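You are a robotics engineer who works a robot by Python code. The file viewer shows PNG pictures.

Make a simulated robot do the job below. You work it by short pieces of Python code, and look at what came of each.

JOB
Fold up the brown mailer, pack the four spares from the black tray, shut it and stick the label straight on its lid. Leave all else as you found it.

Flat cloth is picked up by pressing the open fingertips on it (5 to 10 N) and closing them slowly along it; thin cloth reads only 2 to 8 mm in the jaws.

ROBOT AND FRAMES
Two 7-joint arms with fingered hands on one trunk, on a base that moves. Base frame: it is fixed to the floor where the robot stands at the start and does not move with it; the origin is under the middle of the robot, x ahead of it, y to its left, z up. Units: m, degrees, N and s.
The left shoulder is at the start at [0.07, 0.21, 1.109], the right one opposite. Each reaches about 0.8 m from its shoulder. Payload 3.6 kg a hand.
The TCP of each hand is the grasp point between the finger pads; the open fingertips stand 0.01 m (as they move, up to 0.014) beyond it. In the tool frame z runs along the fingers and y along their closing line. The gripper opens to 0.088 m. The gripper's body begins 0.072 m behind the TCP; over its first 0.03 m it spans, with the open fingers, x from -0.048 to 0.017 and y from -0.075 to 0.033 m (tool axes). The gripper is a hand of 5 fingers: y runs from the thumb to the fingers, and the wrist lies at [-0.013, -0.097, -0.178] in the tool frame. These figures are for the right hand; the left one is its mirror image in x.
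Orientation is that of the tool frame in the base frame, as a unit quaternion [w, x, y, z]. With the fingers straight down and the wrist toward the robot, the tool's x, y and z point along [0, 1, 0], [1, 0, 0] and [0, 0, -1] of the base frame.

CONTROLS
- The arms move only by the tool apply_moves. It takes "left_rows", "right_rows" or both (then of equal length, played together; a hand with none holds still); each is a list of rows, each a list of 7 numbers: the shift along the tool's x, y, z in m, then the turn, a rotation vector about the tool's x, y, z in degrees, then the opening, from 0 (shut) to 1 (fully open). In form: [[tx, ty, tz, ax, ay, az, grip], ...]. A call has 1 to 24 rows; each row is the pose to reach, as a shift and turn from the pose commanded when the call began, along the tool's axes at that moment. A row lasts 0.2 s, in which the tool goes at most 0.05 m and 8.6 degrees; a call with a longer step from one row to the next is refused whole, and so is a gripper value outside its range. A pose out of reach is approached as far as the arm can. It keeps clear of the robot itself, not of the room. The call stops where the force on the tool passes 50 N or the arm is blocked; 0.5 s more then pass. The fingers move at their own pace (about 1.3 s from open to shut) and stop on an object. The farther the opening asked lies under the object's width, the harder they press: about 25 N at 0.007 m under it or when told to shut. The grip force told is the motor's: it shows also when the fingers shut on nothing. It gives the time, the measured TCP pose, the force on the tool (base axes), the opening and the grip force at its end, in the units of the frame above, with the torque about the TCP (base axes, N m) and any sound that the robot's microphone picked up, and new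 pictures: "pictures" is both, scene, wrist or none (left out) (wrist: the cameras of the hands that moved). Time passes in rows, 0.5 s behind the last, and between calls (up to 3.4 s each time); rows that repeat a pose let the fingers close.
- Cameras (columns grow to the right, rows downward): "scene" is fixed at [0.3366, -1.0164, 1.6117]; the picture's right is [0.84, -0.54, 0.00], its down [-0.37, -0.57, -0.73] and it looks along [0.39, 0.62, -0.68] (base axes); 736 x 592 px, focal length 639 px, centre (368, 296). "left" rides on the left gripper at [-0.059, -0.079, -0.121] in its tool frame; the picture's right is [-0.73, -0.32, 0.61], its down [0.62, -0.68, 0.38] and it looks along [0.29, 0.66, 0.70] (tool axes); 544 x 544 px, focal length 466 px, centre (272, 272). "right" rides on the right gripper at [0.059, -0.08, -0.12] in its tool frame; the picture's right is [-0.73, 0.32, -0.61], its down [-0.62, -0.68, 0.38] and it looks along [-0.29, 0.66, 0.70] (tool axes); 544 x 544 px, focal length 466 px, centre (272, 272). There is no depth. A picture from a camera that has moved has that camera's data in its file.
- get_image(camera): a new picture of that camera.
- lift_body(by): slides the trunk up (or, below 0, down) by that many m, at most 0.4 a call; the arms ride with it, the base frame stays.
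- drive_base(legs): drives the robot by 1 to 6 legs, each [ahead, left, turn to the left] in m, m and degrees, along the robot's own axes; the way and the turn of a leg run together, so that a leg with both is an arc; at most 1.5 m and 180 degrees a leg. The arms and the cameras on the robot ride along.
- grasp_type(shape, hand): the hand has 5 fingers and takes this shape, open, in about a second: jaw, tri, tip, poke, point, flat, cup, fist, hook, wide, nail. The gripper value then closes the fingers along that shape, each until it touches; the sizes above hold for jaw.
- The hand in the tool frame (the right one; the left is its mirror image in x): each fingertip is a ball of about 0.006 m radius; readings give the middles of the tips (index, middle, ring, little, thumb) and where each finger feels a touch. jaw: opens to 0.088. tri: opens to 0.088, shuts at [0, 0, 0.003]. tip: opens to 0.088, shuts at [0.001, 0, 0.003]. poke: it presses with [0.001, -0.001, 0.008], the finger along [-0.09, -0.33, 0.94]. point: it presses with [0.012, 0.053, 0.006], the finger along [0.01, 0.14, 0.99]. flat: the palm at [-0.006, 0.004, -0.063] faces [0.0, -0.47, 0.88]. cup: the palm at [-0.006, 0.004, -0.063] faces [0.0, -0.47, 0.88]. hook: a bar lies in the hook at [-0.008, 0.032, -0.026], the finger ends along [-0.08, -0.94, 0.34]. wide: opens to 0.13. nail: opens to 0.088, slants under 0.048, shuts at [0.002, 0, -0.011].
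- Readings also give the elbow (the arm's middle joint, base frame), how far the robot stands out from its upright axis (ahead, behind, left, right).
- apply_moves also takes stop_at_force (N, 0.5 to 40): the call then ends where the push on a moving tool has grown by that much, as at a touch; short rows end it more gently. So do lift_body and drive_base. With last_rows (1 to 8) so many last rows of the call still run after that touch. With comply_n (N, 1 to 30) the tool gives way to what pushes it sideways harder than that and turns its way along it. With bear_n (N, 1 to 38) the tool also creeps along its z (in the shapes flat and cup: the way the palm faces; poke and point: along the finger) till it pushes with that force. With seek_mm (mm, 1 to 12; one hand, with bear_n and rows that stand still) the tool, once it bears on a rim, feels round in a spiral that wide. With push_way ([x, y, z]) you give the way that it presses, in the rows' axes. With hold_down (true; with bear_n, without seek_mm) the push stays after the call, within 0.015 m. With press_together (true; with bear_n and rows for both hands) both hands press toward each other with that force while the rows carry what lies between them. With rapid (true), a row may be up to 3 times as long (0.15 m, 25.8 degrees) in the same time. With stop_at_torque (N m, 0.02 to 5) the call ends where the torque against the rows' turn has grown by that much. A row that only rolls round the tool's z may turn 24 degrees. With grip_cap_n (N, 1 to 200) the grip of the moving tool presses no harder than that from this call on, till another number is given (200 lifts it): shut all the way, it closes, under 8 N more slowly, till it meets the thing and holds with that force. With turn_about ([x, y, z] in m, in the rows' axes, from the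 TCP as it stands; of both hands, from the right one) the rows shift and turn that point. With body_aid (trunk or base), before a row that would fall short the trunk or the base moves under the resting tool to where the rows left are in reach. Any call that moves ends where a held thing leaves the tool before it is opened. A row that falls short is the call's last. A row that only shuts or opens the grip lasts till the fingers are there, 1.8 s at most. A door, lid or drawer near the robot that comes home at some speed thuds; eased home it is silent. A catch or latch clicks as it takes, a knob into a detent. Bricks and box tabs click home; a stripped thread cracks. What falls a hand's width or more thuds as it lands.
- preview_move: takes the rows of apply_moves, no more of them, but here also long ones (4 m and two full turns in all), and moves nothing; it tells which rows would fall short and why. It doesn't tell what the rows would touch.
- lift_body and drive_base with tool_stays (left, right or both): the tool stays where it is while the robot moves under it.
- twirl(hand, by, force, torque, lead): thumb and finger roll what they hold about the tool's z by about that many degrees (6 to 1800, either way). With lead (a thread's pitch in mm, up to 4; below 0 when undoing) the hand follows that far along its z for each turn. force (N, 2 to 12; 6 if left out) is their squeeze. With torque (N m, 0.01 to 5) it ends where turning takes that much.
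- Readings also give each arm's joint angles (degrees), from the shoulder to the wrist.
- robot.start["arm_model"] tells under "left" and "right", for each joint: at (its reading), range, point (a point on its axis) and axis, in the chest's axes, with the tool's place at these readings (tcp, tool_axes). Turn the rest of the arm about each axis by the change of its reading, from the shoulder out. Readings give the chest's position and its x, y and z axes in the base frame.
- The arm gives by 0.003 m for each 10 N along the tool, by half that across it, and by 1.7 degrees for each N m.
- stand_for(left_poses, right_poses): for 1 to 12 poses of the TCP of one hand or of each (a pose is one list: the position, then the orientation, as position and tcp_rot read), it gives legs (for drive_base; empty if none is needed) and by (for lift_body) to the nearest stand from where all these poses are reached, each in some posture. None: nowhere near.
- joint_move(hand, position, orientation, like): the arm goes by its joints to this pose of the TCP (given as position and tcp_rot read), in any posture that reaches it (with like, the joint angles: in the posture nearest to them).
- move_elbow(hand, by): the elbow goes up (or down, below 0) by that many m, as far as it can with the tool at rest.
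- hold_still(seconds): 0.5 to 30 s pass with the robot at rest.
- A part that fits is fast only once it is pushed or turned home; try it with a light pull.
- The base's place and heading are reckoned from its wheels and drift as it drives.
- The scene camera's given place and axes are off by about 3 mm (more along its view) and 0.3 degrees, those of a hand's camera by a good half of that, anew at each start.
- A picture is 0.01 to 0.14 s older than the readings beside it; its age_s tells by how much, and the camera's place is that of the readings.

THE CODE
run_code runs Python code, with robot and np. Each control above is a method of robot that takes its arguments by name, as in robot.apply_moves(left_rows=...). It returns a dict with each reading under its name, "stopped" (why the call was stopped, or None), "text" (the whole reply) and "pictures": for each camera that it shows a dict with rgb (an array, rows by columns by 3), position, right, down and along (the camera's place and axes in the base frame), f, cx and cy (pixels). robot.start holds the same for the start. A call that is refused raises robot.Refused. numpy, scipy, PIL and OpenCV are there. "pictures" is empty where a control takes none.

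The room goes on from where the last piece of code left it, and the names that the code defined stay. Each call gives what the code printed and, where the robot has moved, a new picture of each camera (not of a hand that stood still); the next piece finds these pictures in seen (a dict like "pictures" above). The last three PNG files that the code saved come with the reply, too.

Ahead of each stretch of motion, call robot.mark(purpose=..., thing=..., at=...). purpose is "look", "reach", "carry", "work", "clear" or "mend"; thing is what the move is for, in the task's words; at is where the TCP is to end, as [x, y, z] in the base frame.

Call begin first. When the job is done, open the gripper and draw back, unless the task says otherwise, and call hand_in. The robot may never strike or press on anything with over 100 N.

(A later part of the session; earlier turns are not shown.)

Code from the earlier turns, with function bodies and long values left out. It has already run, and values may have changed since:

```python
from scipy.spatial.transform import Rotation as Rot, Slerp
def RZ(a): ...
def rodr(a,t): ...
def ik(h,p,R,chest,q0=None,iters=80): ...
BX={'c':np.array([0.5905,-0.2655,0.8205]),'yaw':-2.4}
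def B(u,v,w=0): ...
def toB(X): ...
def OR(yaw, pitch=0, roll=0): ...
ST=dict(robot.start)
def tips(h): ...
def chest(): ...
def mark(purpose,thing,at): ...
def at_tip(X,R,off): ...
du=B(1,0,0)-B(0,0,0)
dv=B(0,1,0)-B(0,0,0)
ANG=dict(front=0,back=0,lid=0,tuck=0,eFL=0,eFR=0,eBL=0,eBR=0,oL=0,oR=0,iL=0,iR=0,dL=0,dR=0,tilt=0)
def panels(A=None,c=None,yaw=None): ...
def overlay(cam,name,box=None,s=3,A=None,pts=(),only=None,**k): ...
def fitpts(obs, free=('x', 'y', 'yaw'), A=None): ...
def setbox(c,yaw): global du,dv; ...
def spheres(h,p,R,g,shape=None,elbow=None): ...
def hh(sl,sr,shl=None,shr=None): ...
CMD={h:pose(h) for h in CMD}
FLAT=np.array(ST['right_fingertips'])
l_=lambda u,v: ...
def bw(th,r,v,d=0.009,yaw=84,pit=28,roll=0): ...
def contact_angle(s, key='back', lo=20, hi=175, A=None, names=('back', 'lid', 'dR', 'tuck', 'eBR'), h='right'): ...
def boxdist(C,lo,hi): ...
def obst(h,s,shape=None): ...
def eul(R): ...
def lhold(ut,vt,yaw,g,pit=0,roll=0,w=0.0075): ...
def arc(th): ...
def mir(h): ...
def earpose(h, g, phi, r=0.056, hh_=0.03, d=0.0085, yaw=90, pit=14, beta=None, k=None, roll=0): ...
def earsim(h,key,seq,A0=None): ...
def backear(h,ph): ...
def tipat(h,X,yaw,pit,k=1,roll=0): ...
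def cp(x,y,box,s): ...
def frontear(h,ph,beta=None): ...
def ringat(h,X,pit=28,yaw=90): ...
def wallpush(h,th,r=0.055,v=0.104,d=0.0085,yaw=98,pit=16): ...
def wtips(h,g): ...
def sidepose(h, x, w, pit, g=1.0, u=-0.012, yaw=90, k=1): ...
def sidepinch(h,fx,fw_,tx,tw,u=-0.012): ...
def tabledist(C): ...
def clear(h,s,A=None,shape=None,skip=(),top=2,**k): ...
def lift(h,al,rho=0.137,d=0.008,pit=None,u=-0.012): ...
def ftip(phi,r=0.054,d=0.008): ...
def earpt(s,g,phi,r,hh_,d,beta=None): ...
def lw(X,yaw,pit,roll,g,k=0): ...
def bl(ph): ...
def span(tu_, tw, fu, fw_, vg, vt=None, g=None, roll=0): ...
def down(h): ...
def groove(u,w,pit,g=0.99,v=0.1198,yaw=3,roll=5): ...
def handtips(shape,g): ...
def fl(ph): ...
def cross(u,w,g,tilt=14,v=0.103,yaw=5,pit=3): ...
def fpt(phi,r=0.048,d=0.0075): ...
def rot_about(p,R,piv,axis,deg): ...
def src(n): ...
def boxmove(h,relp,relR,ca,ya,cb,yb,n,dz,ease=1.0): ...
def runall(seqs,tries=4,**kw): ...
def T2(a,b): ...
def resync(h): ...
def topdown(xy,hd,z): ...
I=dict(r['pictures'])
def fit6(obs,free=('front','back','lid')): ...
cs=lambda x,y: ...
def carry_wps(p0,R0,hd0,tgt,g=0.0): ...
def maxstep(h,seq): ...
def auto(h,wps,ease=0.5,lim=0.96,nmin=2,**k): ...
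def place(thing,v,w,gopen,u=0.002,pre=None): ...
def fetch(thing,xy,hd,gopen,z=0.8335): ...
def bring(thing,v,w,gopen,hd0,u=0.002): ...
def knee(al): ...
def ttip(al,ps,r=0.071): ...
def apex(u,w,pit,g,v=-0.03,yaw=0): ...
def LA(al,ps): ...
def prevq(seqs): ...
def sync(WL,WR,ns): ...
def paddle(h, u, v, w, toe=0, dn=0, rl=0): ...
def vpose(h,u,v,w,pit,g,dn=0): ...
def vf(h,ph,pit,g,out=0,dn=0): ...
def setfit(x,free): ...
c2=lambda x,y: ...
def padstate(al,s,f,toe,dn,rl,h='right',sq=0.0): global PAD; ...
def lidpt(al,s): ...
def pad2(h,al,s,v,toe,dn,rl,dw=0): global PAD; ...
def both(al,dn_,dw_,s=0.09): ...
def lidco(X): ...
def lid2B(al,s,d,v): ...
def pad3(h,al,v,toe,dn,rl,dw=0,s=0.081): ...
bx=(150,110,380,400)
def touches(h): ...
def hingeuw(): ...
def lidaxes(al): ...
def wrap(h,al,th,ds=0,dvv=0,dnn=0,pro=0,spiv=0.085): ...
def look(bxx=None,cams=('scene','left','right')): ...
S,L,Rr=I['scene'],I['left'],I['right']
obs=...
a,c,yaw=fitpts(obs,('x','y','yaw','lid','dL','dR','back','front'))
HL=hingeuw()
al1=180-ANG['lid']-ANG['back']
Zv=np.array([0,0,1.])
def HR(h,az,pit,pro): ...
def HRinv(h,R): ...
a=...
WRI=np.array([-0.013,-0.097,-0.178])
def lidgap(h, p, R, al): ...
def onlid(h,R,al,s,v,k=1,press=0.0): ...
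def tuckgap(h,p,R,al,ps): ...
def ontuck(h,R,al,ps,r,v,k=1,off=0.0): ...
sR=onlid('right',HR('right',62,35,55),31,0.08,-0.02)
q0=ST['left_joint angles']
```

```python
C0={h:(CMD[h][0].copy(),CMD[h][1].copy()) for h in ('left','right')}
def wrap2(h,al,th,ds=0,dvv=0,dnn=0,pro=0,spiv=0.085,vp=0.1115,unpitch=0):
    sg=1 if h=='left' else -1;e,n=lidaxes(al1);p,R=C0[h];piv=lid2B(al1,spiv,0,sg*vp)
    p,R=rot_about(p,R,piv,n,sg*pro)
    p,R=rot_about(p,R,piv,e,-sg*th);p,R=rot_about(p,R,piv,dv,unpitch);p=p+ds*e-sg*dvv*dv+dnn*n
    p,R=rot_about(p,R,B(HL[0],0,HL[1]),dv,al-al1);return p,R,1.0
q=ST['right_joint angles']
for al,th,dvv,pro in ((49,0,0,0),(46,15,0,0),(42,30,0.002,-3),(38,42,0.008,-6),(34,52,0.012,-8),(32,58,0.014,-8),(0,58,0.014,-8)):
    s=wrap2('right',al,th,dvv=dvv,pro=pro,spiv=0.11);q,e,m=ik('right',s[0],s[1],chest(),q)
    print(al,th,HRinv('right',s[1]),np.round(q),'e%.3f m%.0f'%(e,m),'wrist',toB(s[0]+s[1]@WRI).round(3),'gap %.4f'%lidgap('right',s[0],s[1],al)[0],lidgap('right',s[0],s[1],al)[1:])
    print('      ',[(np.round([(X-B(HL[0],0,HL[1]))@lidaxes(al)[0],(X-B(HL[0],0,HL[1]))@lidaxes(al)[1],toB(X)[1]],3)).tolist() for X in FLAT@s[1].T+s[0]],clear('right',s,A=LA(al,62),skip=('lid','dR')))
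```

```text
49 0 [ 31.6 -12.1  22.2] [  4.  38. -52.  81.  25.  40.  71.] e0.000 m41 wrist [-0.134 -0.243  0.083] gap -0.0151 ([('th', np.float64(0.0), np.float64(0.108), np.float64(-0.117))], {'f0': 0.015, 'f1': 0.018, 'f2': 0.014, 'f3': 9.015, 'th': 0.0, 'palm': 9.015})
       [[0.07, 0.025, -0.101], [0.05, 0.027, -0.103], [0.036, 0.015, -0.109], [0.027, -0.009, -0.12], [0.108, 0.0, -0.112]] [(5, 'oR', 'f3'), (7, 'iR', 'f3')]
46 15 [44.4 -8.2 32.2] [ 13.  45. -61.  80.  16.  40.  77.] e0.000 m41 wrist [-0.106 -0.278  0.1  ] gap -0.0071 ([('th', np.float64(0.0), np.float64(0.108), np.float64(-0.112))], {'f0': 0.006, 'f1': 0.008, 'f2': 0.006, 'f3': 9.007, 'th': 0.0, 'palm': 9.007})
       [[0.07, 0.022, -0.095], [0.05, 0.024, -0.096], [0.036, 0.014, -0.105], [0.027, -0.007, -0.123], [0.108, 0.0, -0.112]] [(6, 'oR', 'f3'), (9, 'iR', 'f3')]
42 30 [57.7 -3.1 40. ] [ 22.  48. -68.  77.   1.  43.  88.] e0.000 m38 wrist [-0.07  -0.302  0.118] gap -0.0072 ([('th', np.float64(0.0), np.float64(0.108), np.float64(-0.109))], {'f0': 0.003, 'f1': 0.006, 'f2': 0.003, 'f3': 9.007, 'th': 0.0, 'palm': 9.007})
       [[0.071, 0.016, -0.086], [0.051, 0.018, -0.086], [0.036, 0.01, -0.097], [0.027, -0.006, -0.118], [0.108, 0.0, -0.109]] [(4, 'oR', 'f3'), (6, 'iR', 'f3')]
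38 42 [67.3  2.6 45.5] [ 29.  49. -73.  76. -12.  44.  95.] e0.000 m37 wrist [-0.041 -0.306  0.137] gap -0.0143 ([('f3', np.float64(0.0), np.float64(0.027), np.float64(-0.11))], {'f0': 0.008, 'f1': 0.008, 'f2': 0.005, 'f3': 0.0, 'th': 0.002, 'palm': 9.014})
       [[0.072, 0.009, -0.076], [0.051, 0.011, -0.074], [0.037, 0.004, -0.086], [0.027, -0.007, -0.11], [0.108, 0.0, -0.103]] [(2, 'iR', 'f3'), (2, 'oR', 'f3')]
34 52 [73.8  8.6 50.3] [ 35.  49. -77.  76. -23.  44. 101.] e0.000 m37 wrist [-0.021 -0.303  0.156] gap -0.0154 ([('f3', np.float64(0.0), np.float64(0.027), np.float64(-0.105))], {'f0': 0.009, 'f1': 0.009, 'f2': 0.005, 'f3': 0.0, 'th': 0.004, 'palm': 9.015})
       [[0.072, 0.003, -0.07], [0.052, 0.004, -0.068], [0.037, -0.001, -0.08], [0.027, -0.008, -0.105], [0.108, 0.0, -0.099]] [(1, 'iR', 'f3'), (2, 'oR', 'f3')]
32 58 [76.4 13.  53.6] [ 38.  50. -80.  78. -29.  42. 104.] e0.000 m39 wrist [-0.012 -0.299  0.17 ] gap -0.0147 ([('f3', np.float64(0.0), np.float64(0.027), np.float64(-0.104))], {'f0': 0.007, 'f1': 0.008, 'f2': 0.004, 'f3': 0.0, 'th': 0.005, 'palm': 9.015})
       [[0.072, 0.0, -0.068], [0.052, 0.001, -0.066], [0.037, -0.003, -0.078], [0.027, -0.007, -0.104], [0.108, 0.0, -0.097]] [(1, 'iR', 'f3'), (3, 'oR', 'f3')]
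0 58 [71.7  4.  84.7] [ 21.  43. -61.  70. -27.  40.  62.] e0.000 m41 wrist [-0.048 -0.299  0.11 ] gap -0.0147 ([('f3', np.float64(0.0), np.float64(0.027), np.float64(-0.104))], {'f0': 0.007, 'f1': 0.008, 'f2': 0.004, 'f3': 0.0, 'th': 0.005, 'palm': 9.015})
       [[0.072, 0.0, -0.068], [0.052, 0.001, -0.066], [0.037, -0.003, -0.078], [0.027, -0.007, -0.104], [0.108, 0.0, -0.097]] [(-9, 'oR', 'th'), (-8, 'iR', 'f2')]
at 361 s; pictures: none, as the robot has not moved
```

```python
def rthumb(al,R,s,z,v): return at_tip(lid2B(al,s,-z,v),R,FLAT[4]),R,1.0
KR=[(47,14,0.1085,0.002,-0.113),(44,28,0.109,0.0045,-0.112),(40,41,0.1095,0.0065,-0.108),(36,51,0.110,0.007,-0.102),(32.5,58,0.110,0.007,-0.097)]
WR=[];q=ST['right_joint angles']
for al,th,s_,z,v in KR:
    R=wrap2('right',al,th,pro=th*0.06)[1];s=rthumb(al,R,s_,z,v);WR.append(s);q,e,m=ik('right',s[0],s[1],chest(),q)
    print(al,th,HRinv('right',s[1]),np.round(q),'e%.3f m%.0f'%(e,m),'wrist',toB(s[0]+s[1]@WRI).round(3),'gap %.4f'%lidgap('right',s[0],s[1],al)[0],lidgap('right',s[0],s[1],al)[2],clear('right',s,A=LA(al,62),skip=('lid','dR')))
# left: follows to 40 deg, then leaves
WL=[]
for al,th,pro,up,dvv in ((47,3,2,1,0),(44,7,4,3,0),(40,12,6,6,0)):
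    s=wrap2('left',al,th,pro=pro,spiv=0.079,vp=0.1075,unpitch=up,dvv=dvv);WL.append(s)
    print('L',al,HRinv('left',s[1]),toB(s[0]+s[1]@(WRI*mir('left'))).round(3),clear('left',s,A={**LA(al,62),'dL':90},top=5))
RLt=HR('left',38,20,92)
sT=ontuck('left',RLt,32,62,0.056,-0.065,off=0.010)
print(toB(sT[0]+sT[1]@(FLAT[1]*mir('left'))),hh(sT,WR[-1]),clear('left',sT,A=LA(32,62),top=3))
sT2=ontuck('left',RLt,32,109,0.056,-0.065)
print(toB(sT2[0]+sT2[1]@(FLAT[1]*mir('left'))),hh(sT2,WR[-1]),clear('left',sT2,A=LA(32,109),top=3),ik('left',sT2[0],sT2[1],chest(),ST['left_joint angles']),sT[0]+sT[1]@(WRI*mir('left')))
```

```text
47 14 [43.1 -7.7 31.6] [ 11.  45. -59.  81.  16.  38.  78.] e0.000 m43 wrist [-0.108 -0.277  0.104] gap -0.0050 {'f0': 0.007, 'f1': 0.011, 'f2': 0.008, 'f3': 9.005, 'th': 0.0, 'palm': 9.005} [(8, 'oR', 'f3'), (12, 'iR', 'f3')]
44 28 [53.3 -2.2 40.9] [ 20.  50. -67.  82.   6.  37.  83.] e0.000 m44 wrist [-0.079 -0.299  0.128] gap -0.0028 {'f0': 0.006, 'f1': 0.009, 'f2': 0.008, 'f3': 9.003, 'th': 0.0, 'palm': 9.003} [(12, 'oR', 'f3'), (16, 'iR', 'f3')]
40 41 [61.4  4.  50.1] [ 28.  53. -72.  83.  -8.  35.  90.] e0.000 m46 wrist [-0.055 -0.307  0.154] gap -0.0010 {'f0': 0.006, 'f1': 0.009, 'f2': 0.007, 'f3': 9.001, 'th': 0.0, 'palm': 9.001} [(15, 'oR', 'f3'), (18, 'iR', 'f3')]
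36 51 [66.4  9.3 57.7] [ 33.  54. -76.  85. -20.  32.  95.] e0.000 m49 wrist [-0.041 -0.303  0.174] gap -0.0036 {'f0': 0.008, 'f1': 0.011, 'f2': 0.01, 'f3': 9.004, 'th': 0.0, 'palm': 9.004} [(17, 'oR', 'f3'), (18, 'iR', 'f3')]
32.5 58 [69.  13.4 63.6] [ 37.  55. -80.  87. -28.  29.  98.] e0.000 m52 wrist [-0.034 -0.296  0.188] gap -0.0029 {'f0': 0.008, 'f1': 0.011, 'f2': 0.01, 'f3': 0.009, 'th': 0.0, 'palm': 9.003} [(18, 'iR', 'f3'), (19, 'oR', 'f3')]
L 47 [34.7 -8.5 30.3] [-0.152  0.261  0.092] [(-6, 'dL', 'f0'), (-4, 'lid', 'f0'), (7, 'oL', 'f3'), (14, 'eBL', 'f3'), (14, 'iL', 'f3')]
L 44 [36.9 -7.  34.4] [-0.149  0.269  0.097] [(-6, 'dL', 'f0'), (-4, 'lid', 'f0'), (10, 'oL', 'f3'), (16, 'eBL', 'f3'), (17, 'iL', 'f3')]
L 40 [39.6 -5.  39.1] [-0.146  0.278  0.103] [(-6, 'dL', 'f0'), (-5, 'lid', 'f0'), (13, 'oL', 'f3'), (17, 'iL', 'f2'), (19, 'eBL', 'f3')]
[-0.1112 -0.065   0.1455] (90, 'f1', 'th') [(10, 'tuck', 'f2'), (46, 'lid', 'f2'), (67, 'front', 'f2')]
[-0.0779 -0.065   0.105 ] (68, 'f1', 'th') [(0, 'tuck', 'f2'), (21, 'front', 'f1'), (43, 'dR', 'f1')] (array([ -4.0657,  27.7298, -60.1975, 115.5851, -17.6546, -40.723 ,  32.435 ]), np.float64(2.1765414341954973e-16), np.float64(28.414937205495136)) [ 0.3147 -0.1747  1.0652]
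at 361 s; pictures: none, as the robot has not moved
```

```python
def ltip(u,v,w,az,pit,pro,k=1,h='left'): R=HR(h,az,pit,pro);return at_tip(B(u,v,w),R,FLAT[k]*mir(h)),R,1.0
print(toB(WL[-1][0]+WL[-1][1]@(FLAT[1]*mir('left'))))
RLt=HR('left',45,18,92)
sT=ontuck('left',RLt,32.5,62,0.052,-0.06,off=0.009);print(toB(sT[0]+sT[1]@(FLAT[1]*mir('left'))),tuckgap('left',sT[0],sT[1],32.5,62)[3:])
WL2=WL+[ltip(0.020,0.126,0.133,43,0,52),ltip(-0.025,0.122,0.172,46,7,68),ltip(-0.085,0.05,0.178,46,14,84),sT]
WR2=WR+[WR[-1],WR[-1]]
ns=[2,2,2,2,3,3,4]
seq=sync(WL2,WR2,ns)
als=np.interp(np.arange(1,19),np.r_[0,np.cumsum(ns)],[al1,47,44,40,36,32.5,32.5,32.5])
for i in range(18):
    print(i,'%.0f'%als[i],clear('left',seq['left'][i],A={**LA(als[i],62),'dL':90},top=2),hh(seq['left'][i],seq['right'][i])[0],obst('left',seq['left'][i])[0])
print(maxstep('left',seq['left']),maxstep('right',seq['right']))
print(prevq(seq))
```

```text
[0.0334 0.1097 0.1181]
[-0.1073 -0.06    0.1493] ({'f0': 0.012, 'f1': 0.003, 'f2': 0.0, 'f3': 0.004, 'th': 8.991, 'palm': 8.991}, [0.069, 0.052, 0.045, 0.045, 0.105])
0 48 [(-7, 'dL', 'f0'), (-4, 'lid', 'f0')] 195 152
1 47 [(-6, 'dL', 'f0'), (-4, 'lid', 'f0')] 192 150
2 46 [(-7, 'dL', 'f0'), (-4, 'lid', 'f0')] 190 148
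3 44 [(-6, 'dL', 'f0'), (-4, 'lid', 'f0')] 187 146
4 42 [(-7, 'dL', 'f0'), (-4, 'lid', 'f0')] 183 143
5 40 [(-6, 'dL', 'f0'), (-5, 'lid', 'f0')] 179 140
6 38 [(-1, 'dL', 'f0'), (-1, 'lid', 'f0')] 183 140
7 36 [(6, 'dL', 'f0'), (6, 'lid', 'f0')] 187 146
8 35 [(11, 'dL', 'f0'), (11, 'lid', 'f0')] 189 156
9 34 [(15, 'dL', 'f0'), (15, 'lid', 'f0')] 192 170
10 32 [(14, 'lid', 'f0'), (16, 'dL', 'f0')] 192 188
11 32 [(12, 'lid', 'f1'), (12, 'tuck', 'f1')] 184 215
12 32 [(11, 'lid', 'f2'), (11, 'tuck', 'f2')] 170 249
13 32 [(21, 'tuck', 'f2'), (24, 'lid', 'f2')] 155 281
14 32 [(23, 'tuck', 'f2'), (30, 'lid', 'f2')] 138 303
15 32 [(22, 'tuck', 'f2'), (36, 'lid', 'f2')] 121 326
16 32 [(18, 'tuck', 'f2'), (39, 'lid', 'f2')] 104 348
17 32 [(9, 'tuck', 'f2'), (40, 'lid', 'f2')] 88 365
(np.float64(0.6098552090667767), np.float64(0.8209671939288333)) (np.float64(0.19089817805524284), np.float64(0.8374268837848742))
every row is in reach
at 361 s; pictures: scene
```

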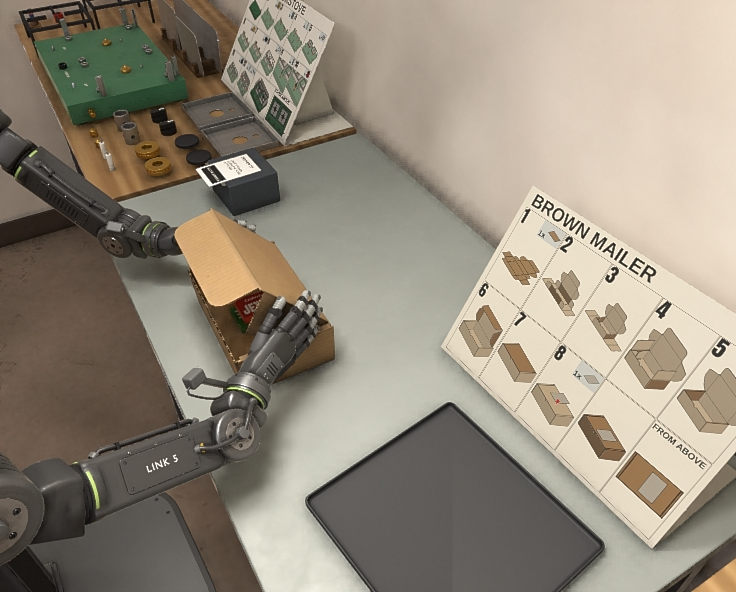

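```python
mark('work','lid of the brown mailer',seq['right'][10][0])
r=runall({h:seq[h][:11] for h in seq})
look()
for h in ('left','right'): print(h,[toB(x).round(3).tolist() for x in touches(h)])
```

```text
t 363.7 stopped: None
  left B [-0.0944  0.1484  0.1211] cmd-meas [-0.0018 -0.0007 -0.0008] ang 0.3 F [-0.6, 0.2, -0.1] T [0.0, 0.0, 0.03] w 0.0001 gf 0.1 
    q [15.9, 66.1, -66.9, 112.5, 21.4, 8.9, 44.2] elbow [0.2711, 0.2295, 1.2004]
  right B [-0.0216 -0.1259  0.0806] cmd-meas [ 0.0004  0.0003 -0.0025] ang 0.8 F [1.5, -0.3, 3.1] T [0.11, 0.02, 0.0] w 0.0807 gf 0.0 
    q [12.2, 45.9, -40.6, 88.2, -65.5, 43.1, 121.5] elbow [0.2893, -0.6677, 1.1211]
  | right_touch: [-, -, -, -, [0.0328, 0.0374, -0.0402]]
  | left joints allow a turn about the tool's z of: [260.0, -90.0]
  | right joints allow a turn about the tool's z of: [20.0, -70.0]
left []
right [[-0.018, -0.106, 0.141]]
at 364 s; pictures: scene, right, left, s.png, l.png, r.png
```

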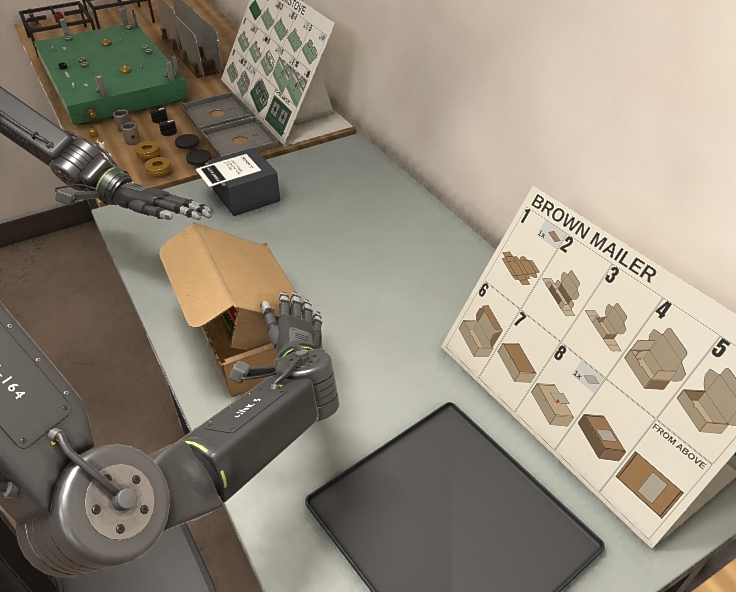

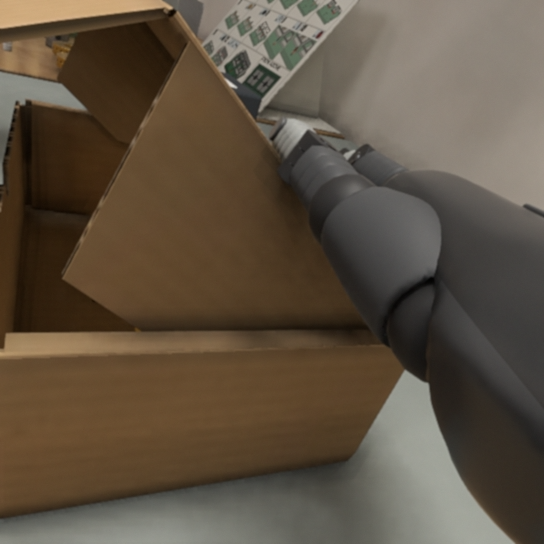

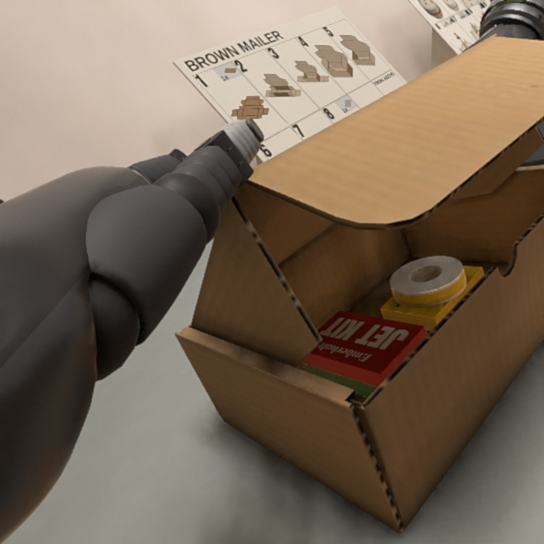

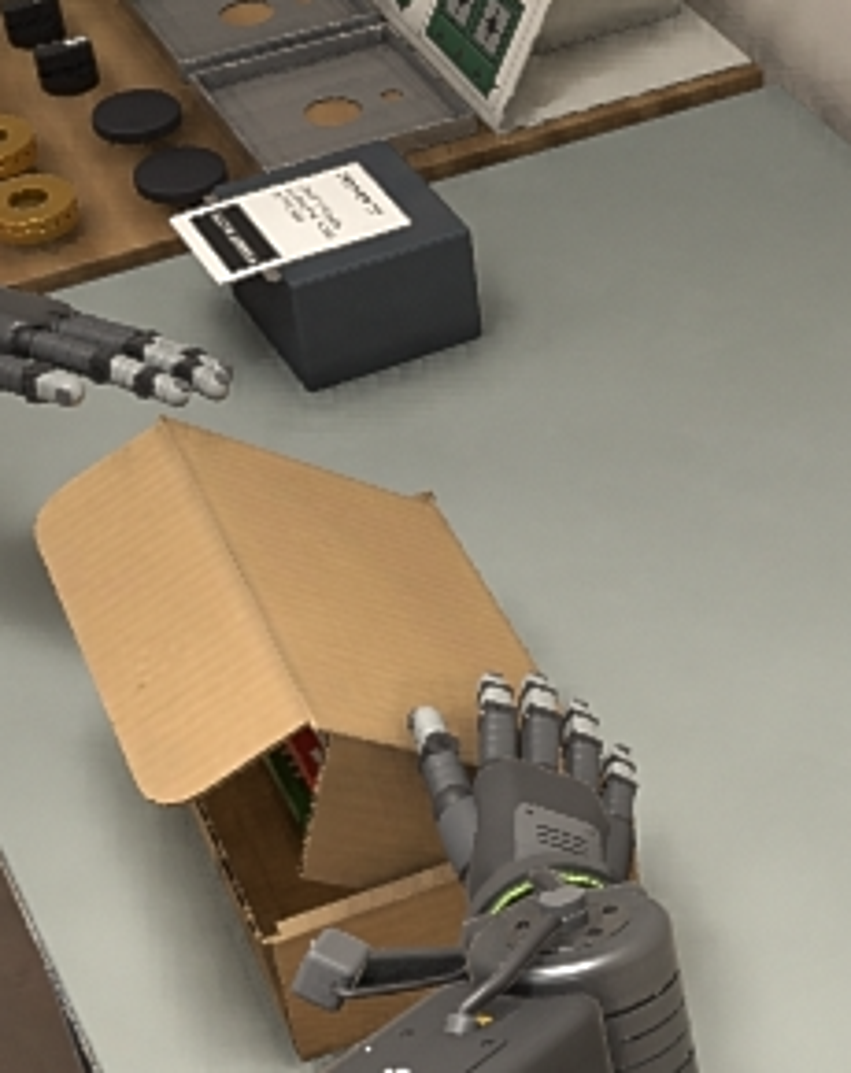

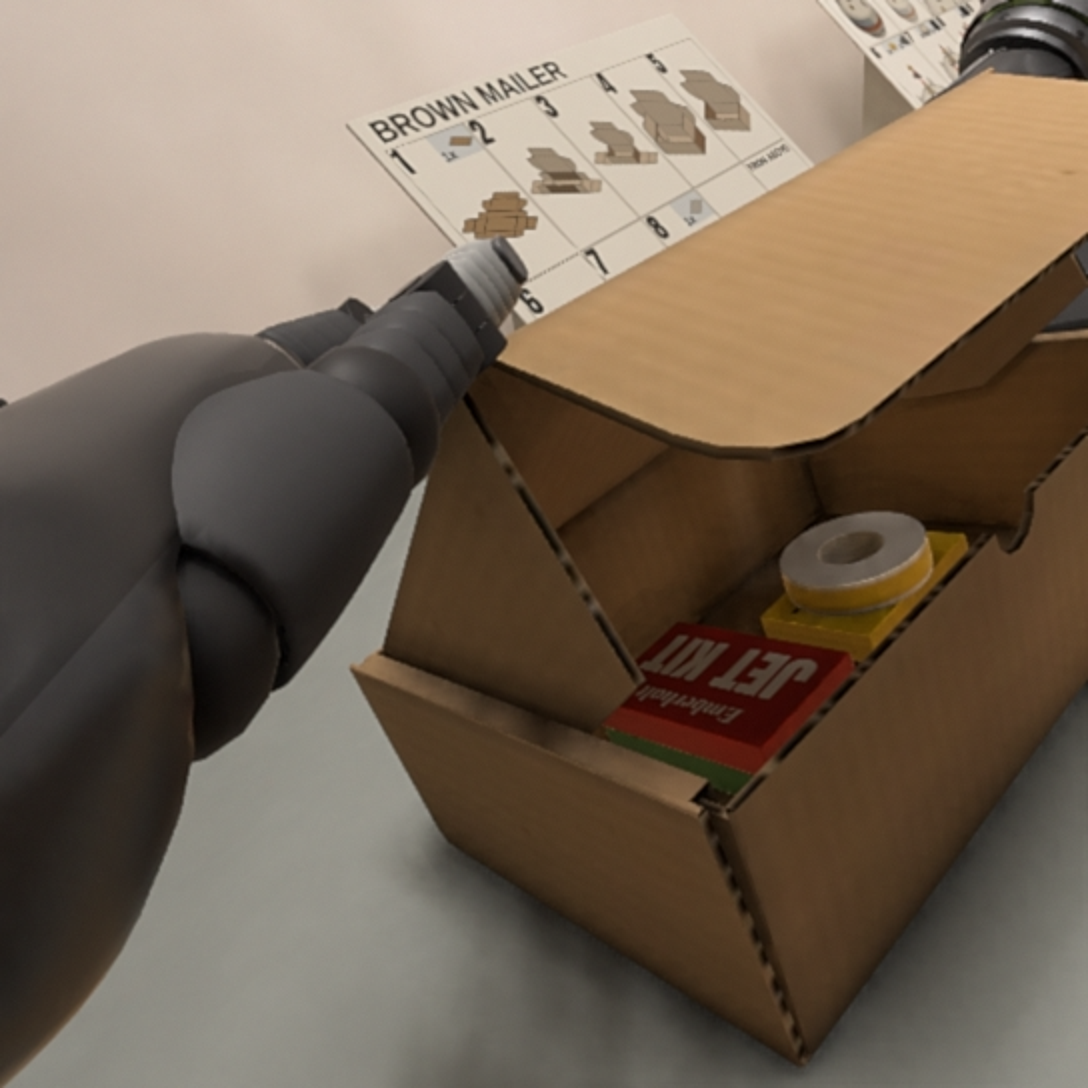

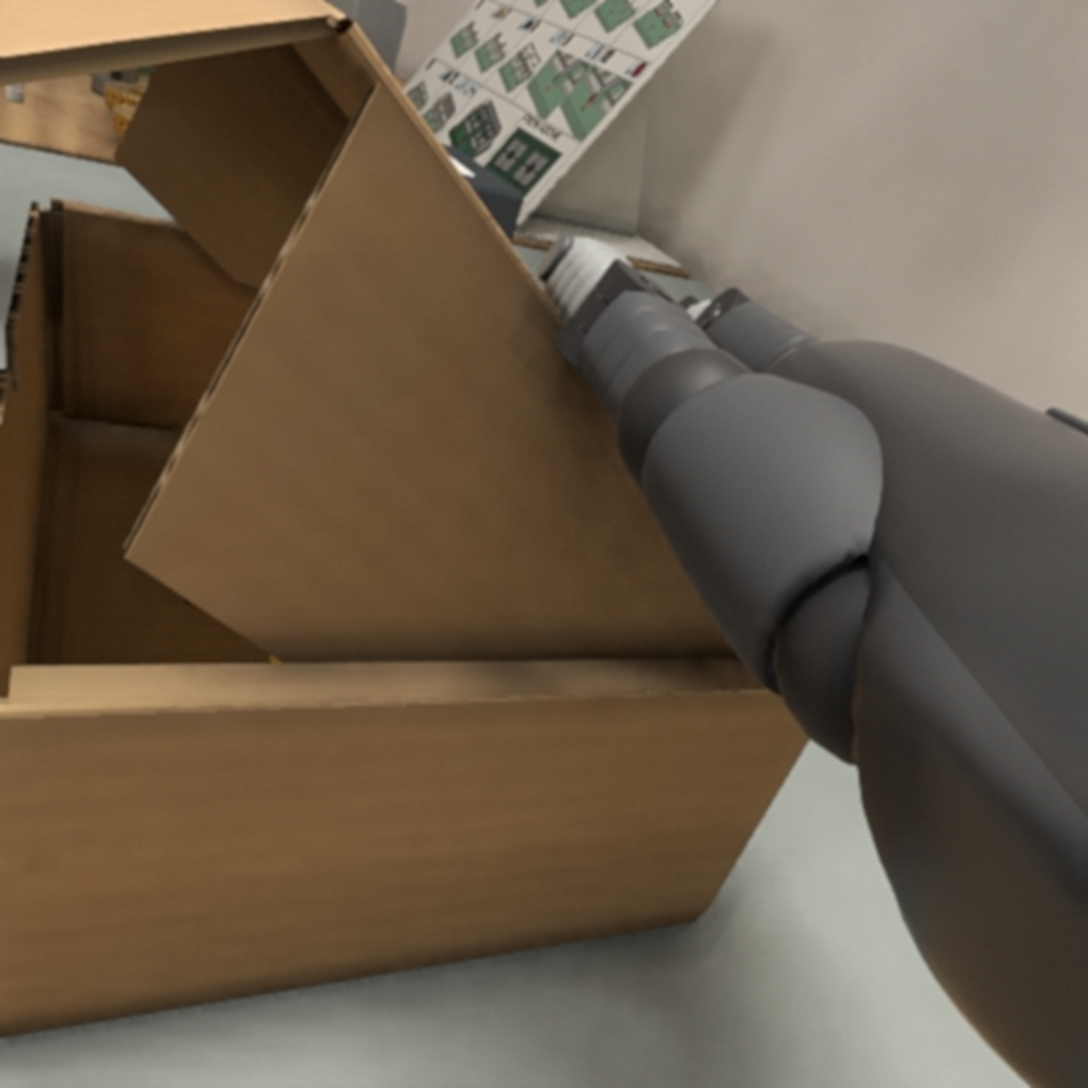

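```python
S,L,Rr=I['scene'],I['left'],I['right']
ANG.update(lid=52,dL=89,dR=89)
obs=[(S,'oR',0,*cs(301,1058)),(S,'lid',2,*cs(165,419)),(S,'lid',1,*cs(316,729)),(S,'front',1,*cs(266,938)),(S,'dR',5,*cs(301,875)),(S,'oL',2,*cs(432,493)),(S,'tuck',3,*cs(146,797)),(S,'tuck',4,*cs(37,538)),
(Rr,'lid',1,173,12),(Rr,'dR',5,63,276),(Rr,'oR',3,348,460),(Rr,'front',6,17,103),(Rr,'dL',5,58,80),(L,'oL',0,400,530),(L,'oL',3,223,421),(L,'oL',2,178,335),(L,'front',6,363,405),(L,'dL',5,321,341),(L,'front',5,516,245),(L,'lid',1,495,36)]
a,c,yaw=fitpts(obs,('x','y','yaw','lid','dL','dR','back','front','tuck'))
ANG.update(a);setbox(c,yaw);HL=hingeuw();al1=180-ANG['lid']-ANG['back'];print(HL,al1)
overlay(S,'s.png',bx,3.7);overlay(L,'l.png',None,2);overlay(Rr,'r.png',None,2)
for h in ('left','right'):
    print(h,'touch s,d,v',[lidco(x) for x in touches(h)]);print('   tips',[lidco(x) for x in tips(h)])
```

```text
{'x': np.float64(0.5796), 'y': np.float64(-0.2695), 'yaw': np.float64(-6.4818), 'lid': np.float64(50.9026), 'dL': np.float64(89.3383), 'dR': np.float64(88.6181), 'back': np.float64(90.7988), 'front': np.float64(83.7619), 'tuck': np.float64(62.7207)} res [ -1.9   1.6  -2.   -0.5  -1.5   1.   -5.1   2.2  -2.3   1.5   0.5   0.3  -1.6   0.9   0.1   0.9   2.9   1.5  -0.4  -0.1   3.1  -2.2   1.   -2.4   2.1  -2.8   4.7  -0.4
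   4.7  -4.3   2.   -6.2   8.    2.6   1.1   0.4 -14.7  23.3   4.7  -1.1]
[0.0754 0.077 ] 38.29854595879638
left touch s,d,v []
   tips [[0.147, -0.013, 0.113], [0.128, -0.019, 0.121], [0.119, -0.017, 0.139], [0.119, -0.009, 0.166], [0.187, 0.007, 0.122]]
right touch s,d,v [[0.098, -0.004, -0.107]]
   tips [[0.061, -0.018, -0.073], [0.041, -0.023, -0.071], [0.027, -0.025, -0.086], [0.017, -0.025, -0.113], [0.097, -0.01, -0.098]]
at 364 s; pictures: s.png, l.png, r.png
```

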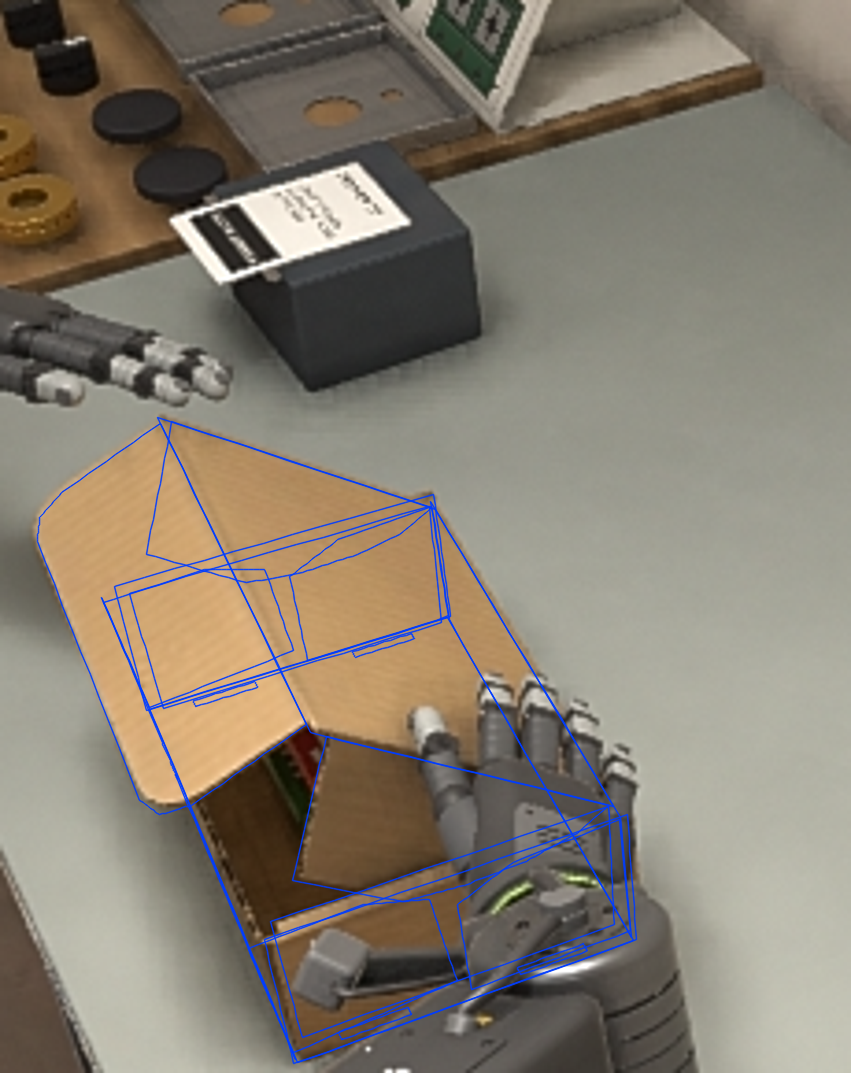

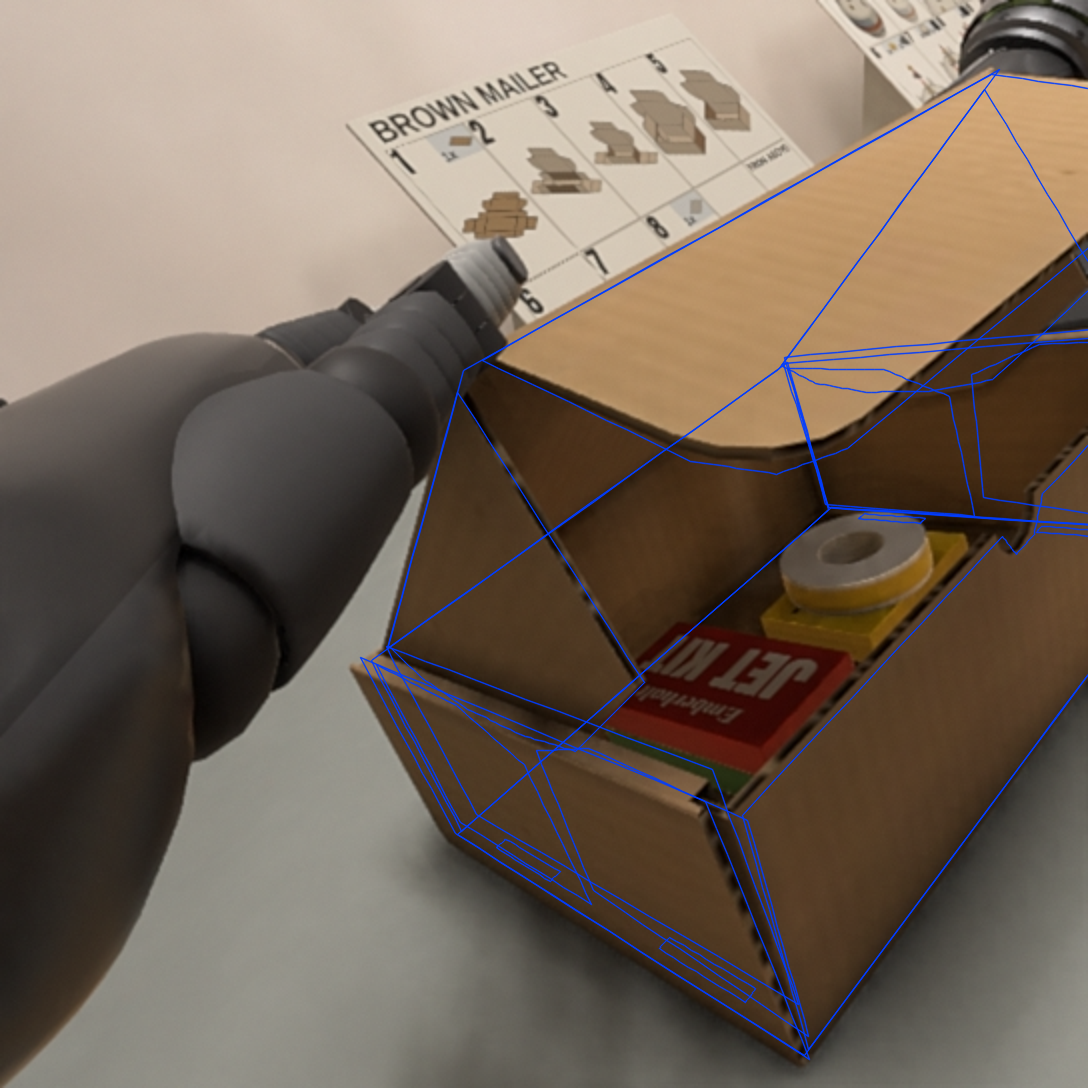

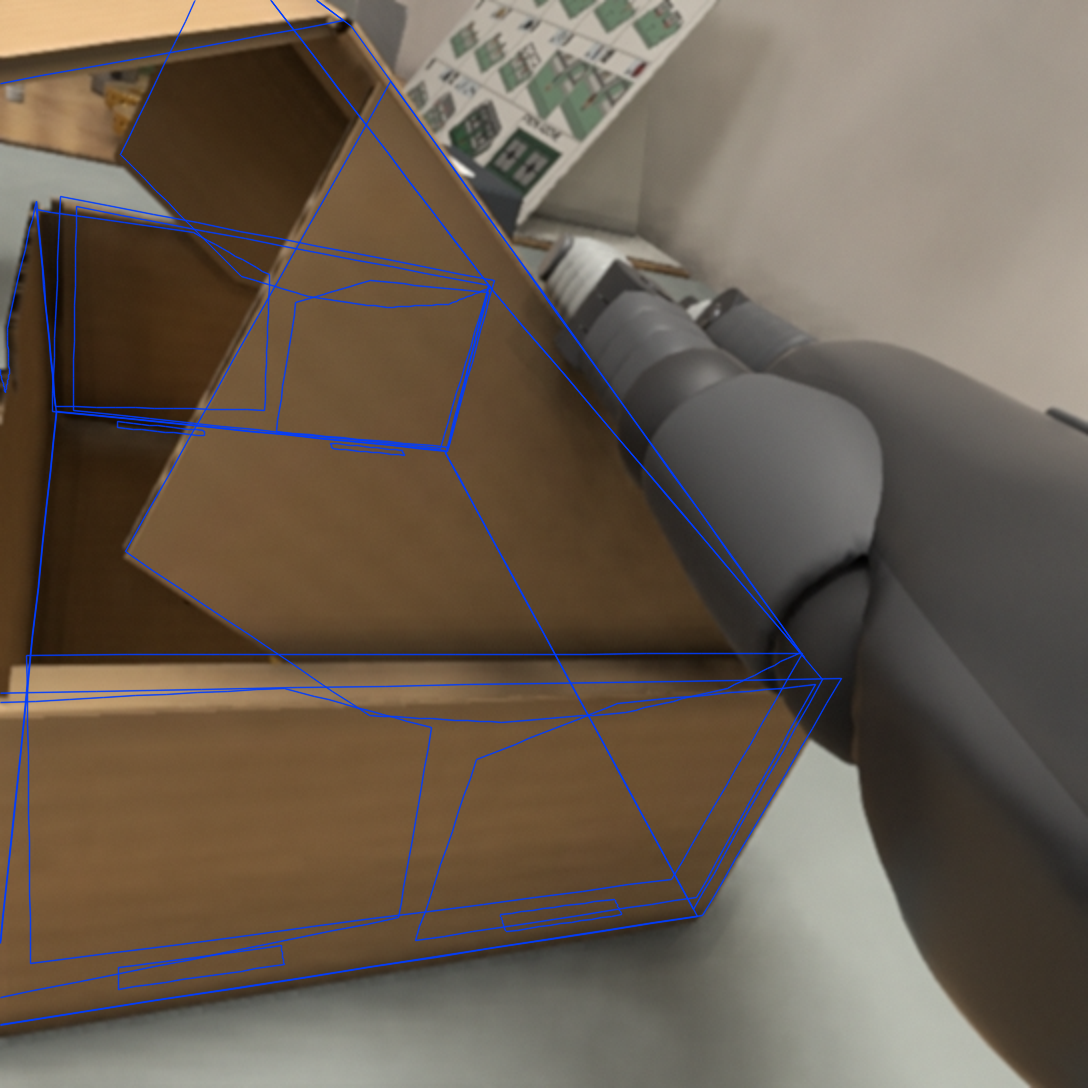

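```python
obs=[o if not(o[1]=='front' and o[2]==5) else (L,'front',2,516,245) for o in obs]
obs+= [(L,'tuck',7,250,181),(L,'tuck',4,422,217),(L,'tuck',6,345,222)][:1]
a,c,yaw=fitpts(obs,('x','y','yaw','lid','dL','dR','back','front'),A={'tuck':61})
ANG.update(a);setbox(c,yaw);HL=hingeuw();al1=180-ANG['lid']-ANG['back'];print(HL,al1)
overlay(S,'s.png',bx,3.7);overlay(L,'l.png',None,2);overlay(Rr,'r.png',None,2)
print(panels()['front'].__class__,[toB(x).round(4).tolist() for x in panels()['front'][[1,6]]])
for h in ('left','right'):
    print(h,'touch s,d,v',[lidco(x) for x in touches(h)]);print('   tips',[lidco(x) for x in tips(h)])
```

```text
{'x': np.float64(0.5804), 'y': np.float64(-0.2687), 'yaw': np.float64(-6.1829), 'lid': np.float64(50.2071), 'dL': np.float64(89.5493), 'dR': np.float64(88.5478), 'back': np.float64(91.6364), 'front': np.float64(85.3442)} res [-1.2  1.1 -2.8 -0.4 -1.6  0.9 -3.   1.1 -2.3  1.4  0.3 -0.1 -2.6  0.2 -1.4  0.4  1.6  2.4 -0.1 -0.1  4.  -4.8  4.9 -2.2  0.2 -2.7  3.9  0.4  3.3 -3.2  0.4 -5.1  2.8
  1.2  2.5  2.1 -0.7  1.9  4.4 -0.3 -8.   0.4]
[0.0743 0.077 ] 38.15649278814972
<class 'numpy.ndarray'> [[-0.0827, -0.118, 0.0767], [-0.0827, 0.118, 0.0767]]
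left touch s,d,v []
   tips [[0.146, -0.014, 0.113], [0.127, -0.02, 0.12], [0.118, -0.018, 0.138], [0.118, -0.01, 0.165], [0.186, 0.006, 0.122]]
right touch s,d,v [[0.098, -0.005, -0.108]]
   tips [[0.061, -0.018, -0.074], [0.04, -0.023, -0.072], [0.027, -0.025, -0.087], [0.018, -0.025, -0.114], [0.097, -0.01, -0.099]]
at 364 s; pictures: s.png, l.png, r.png
```

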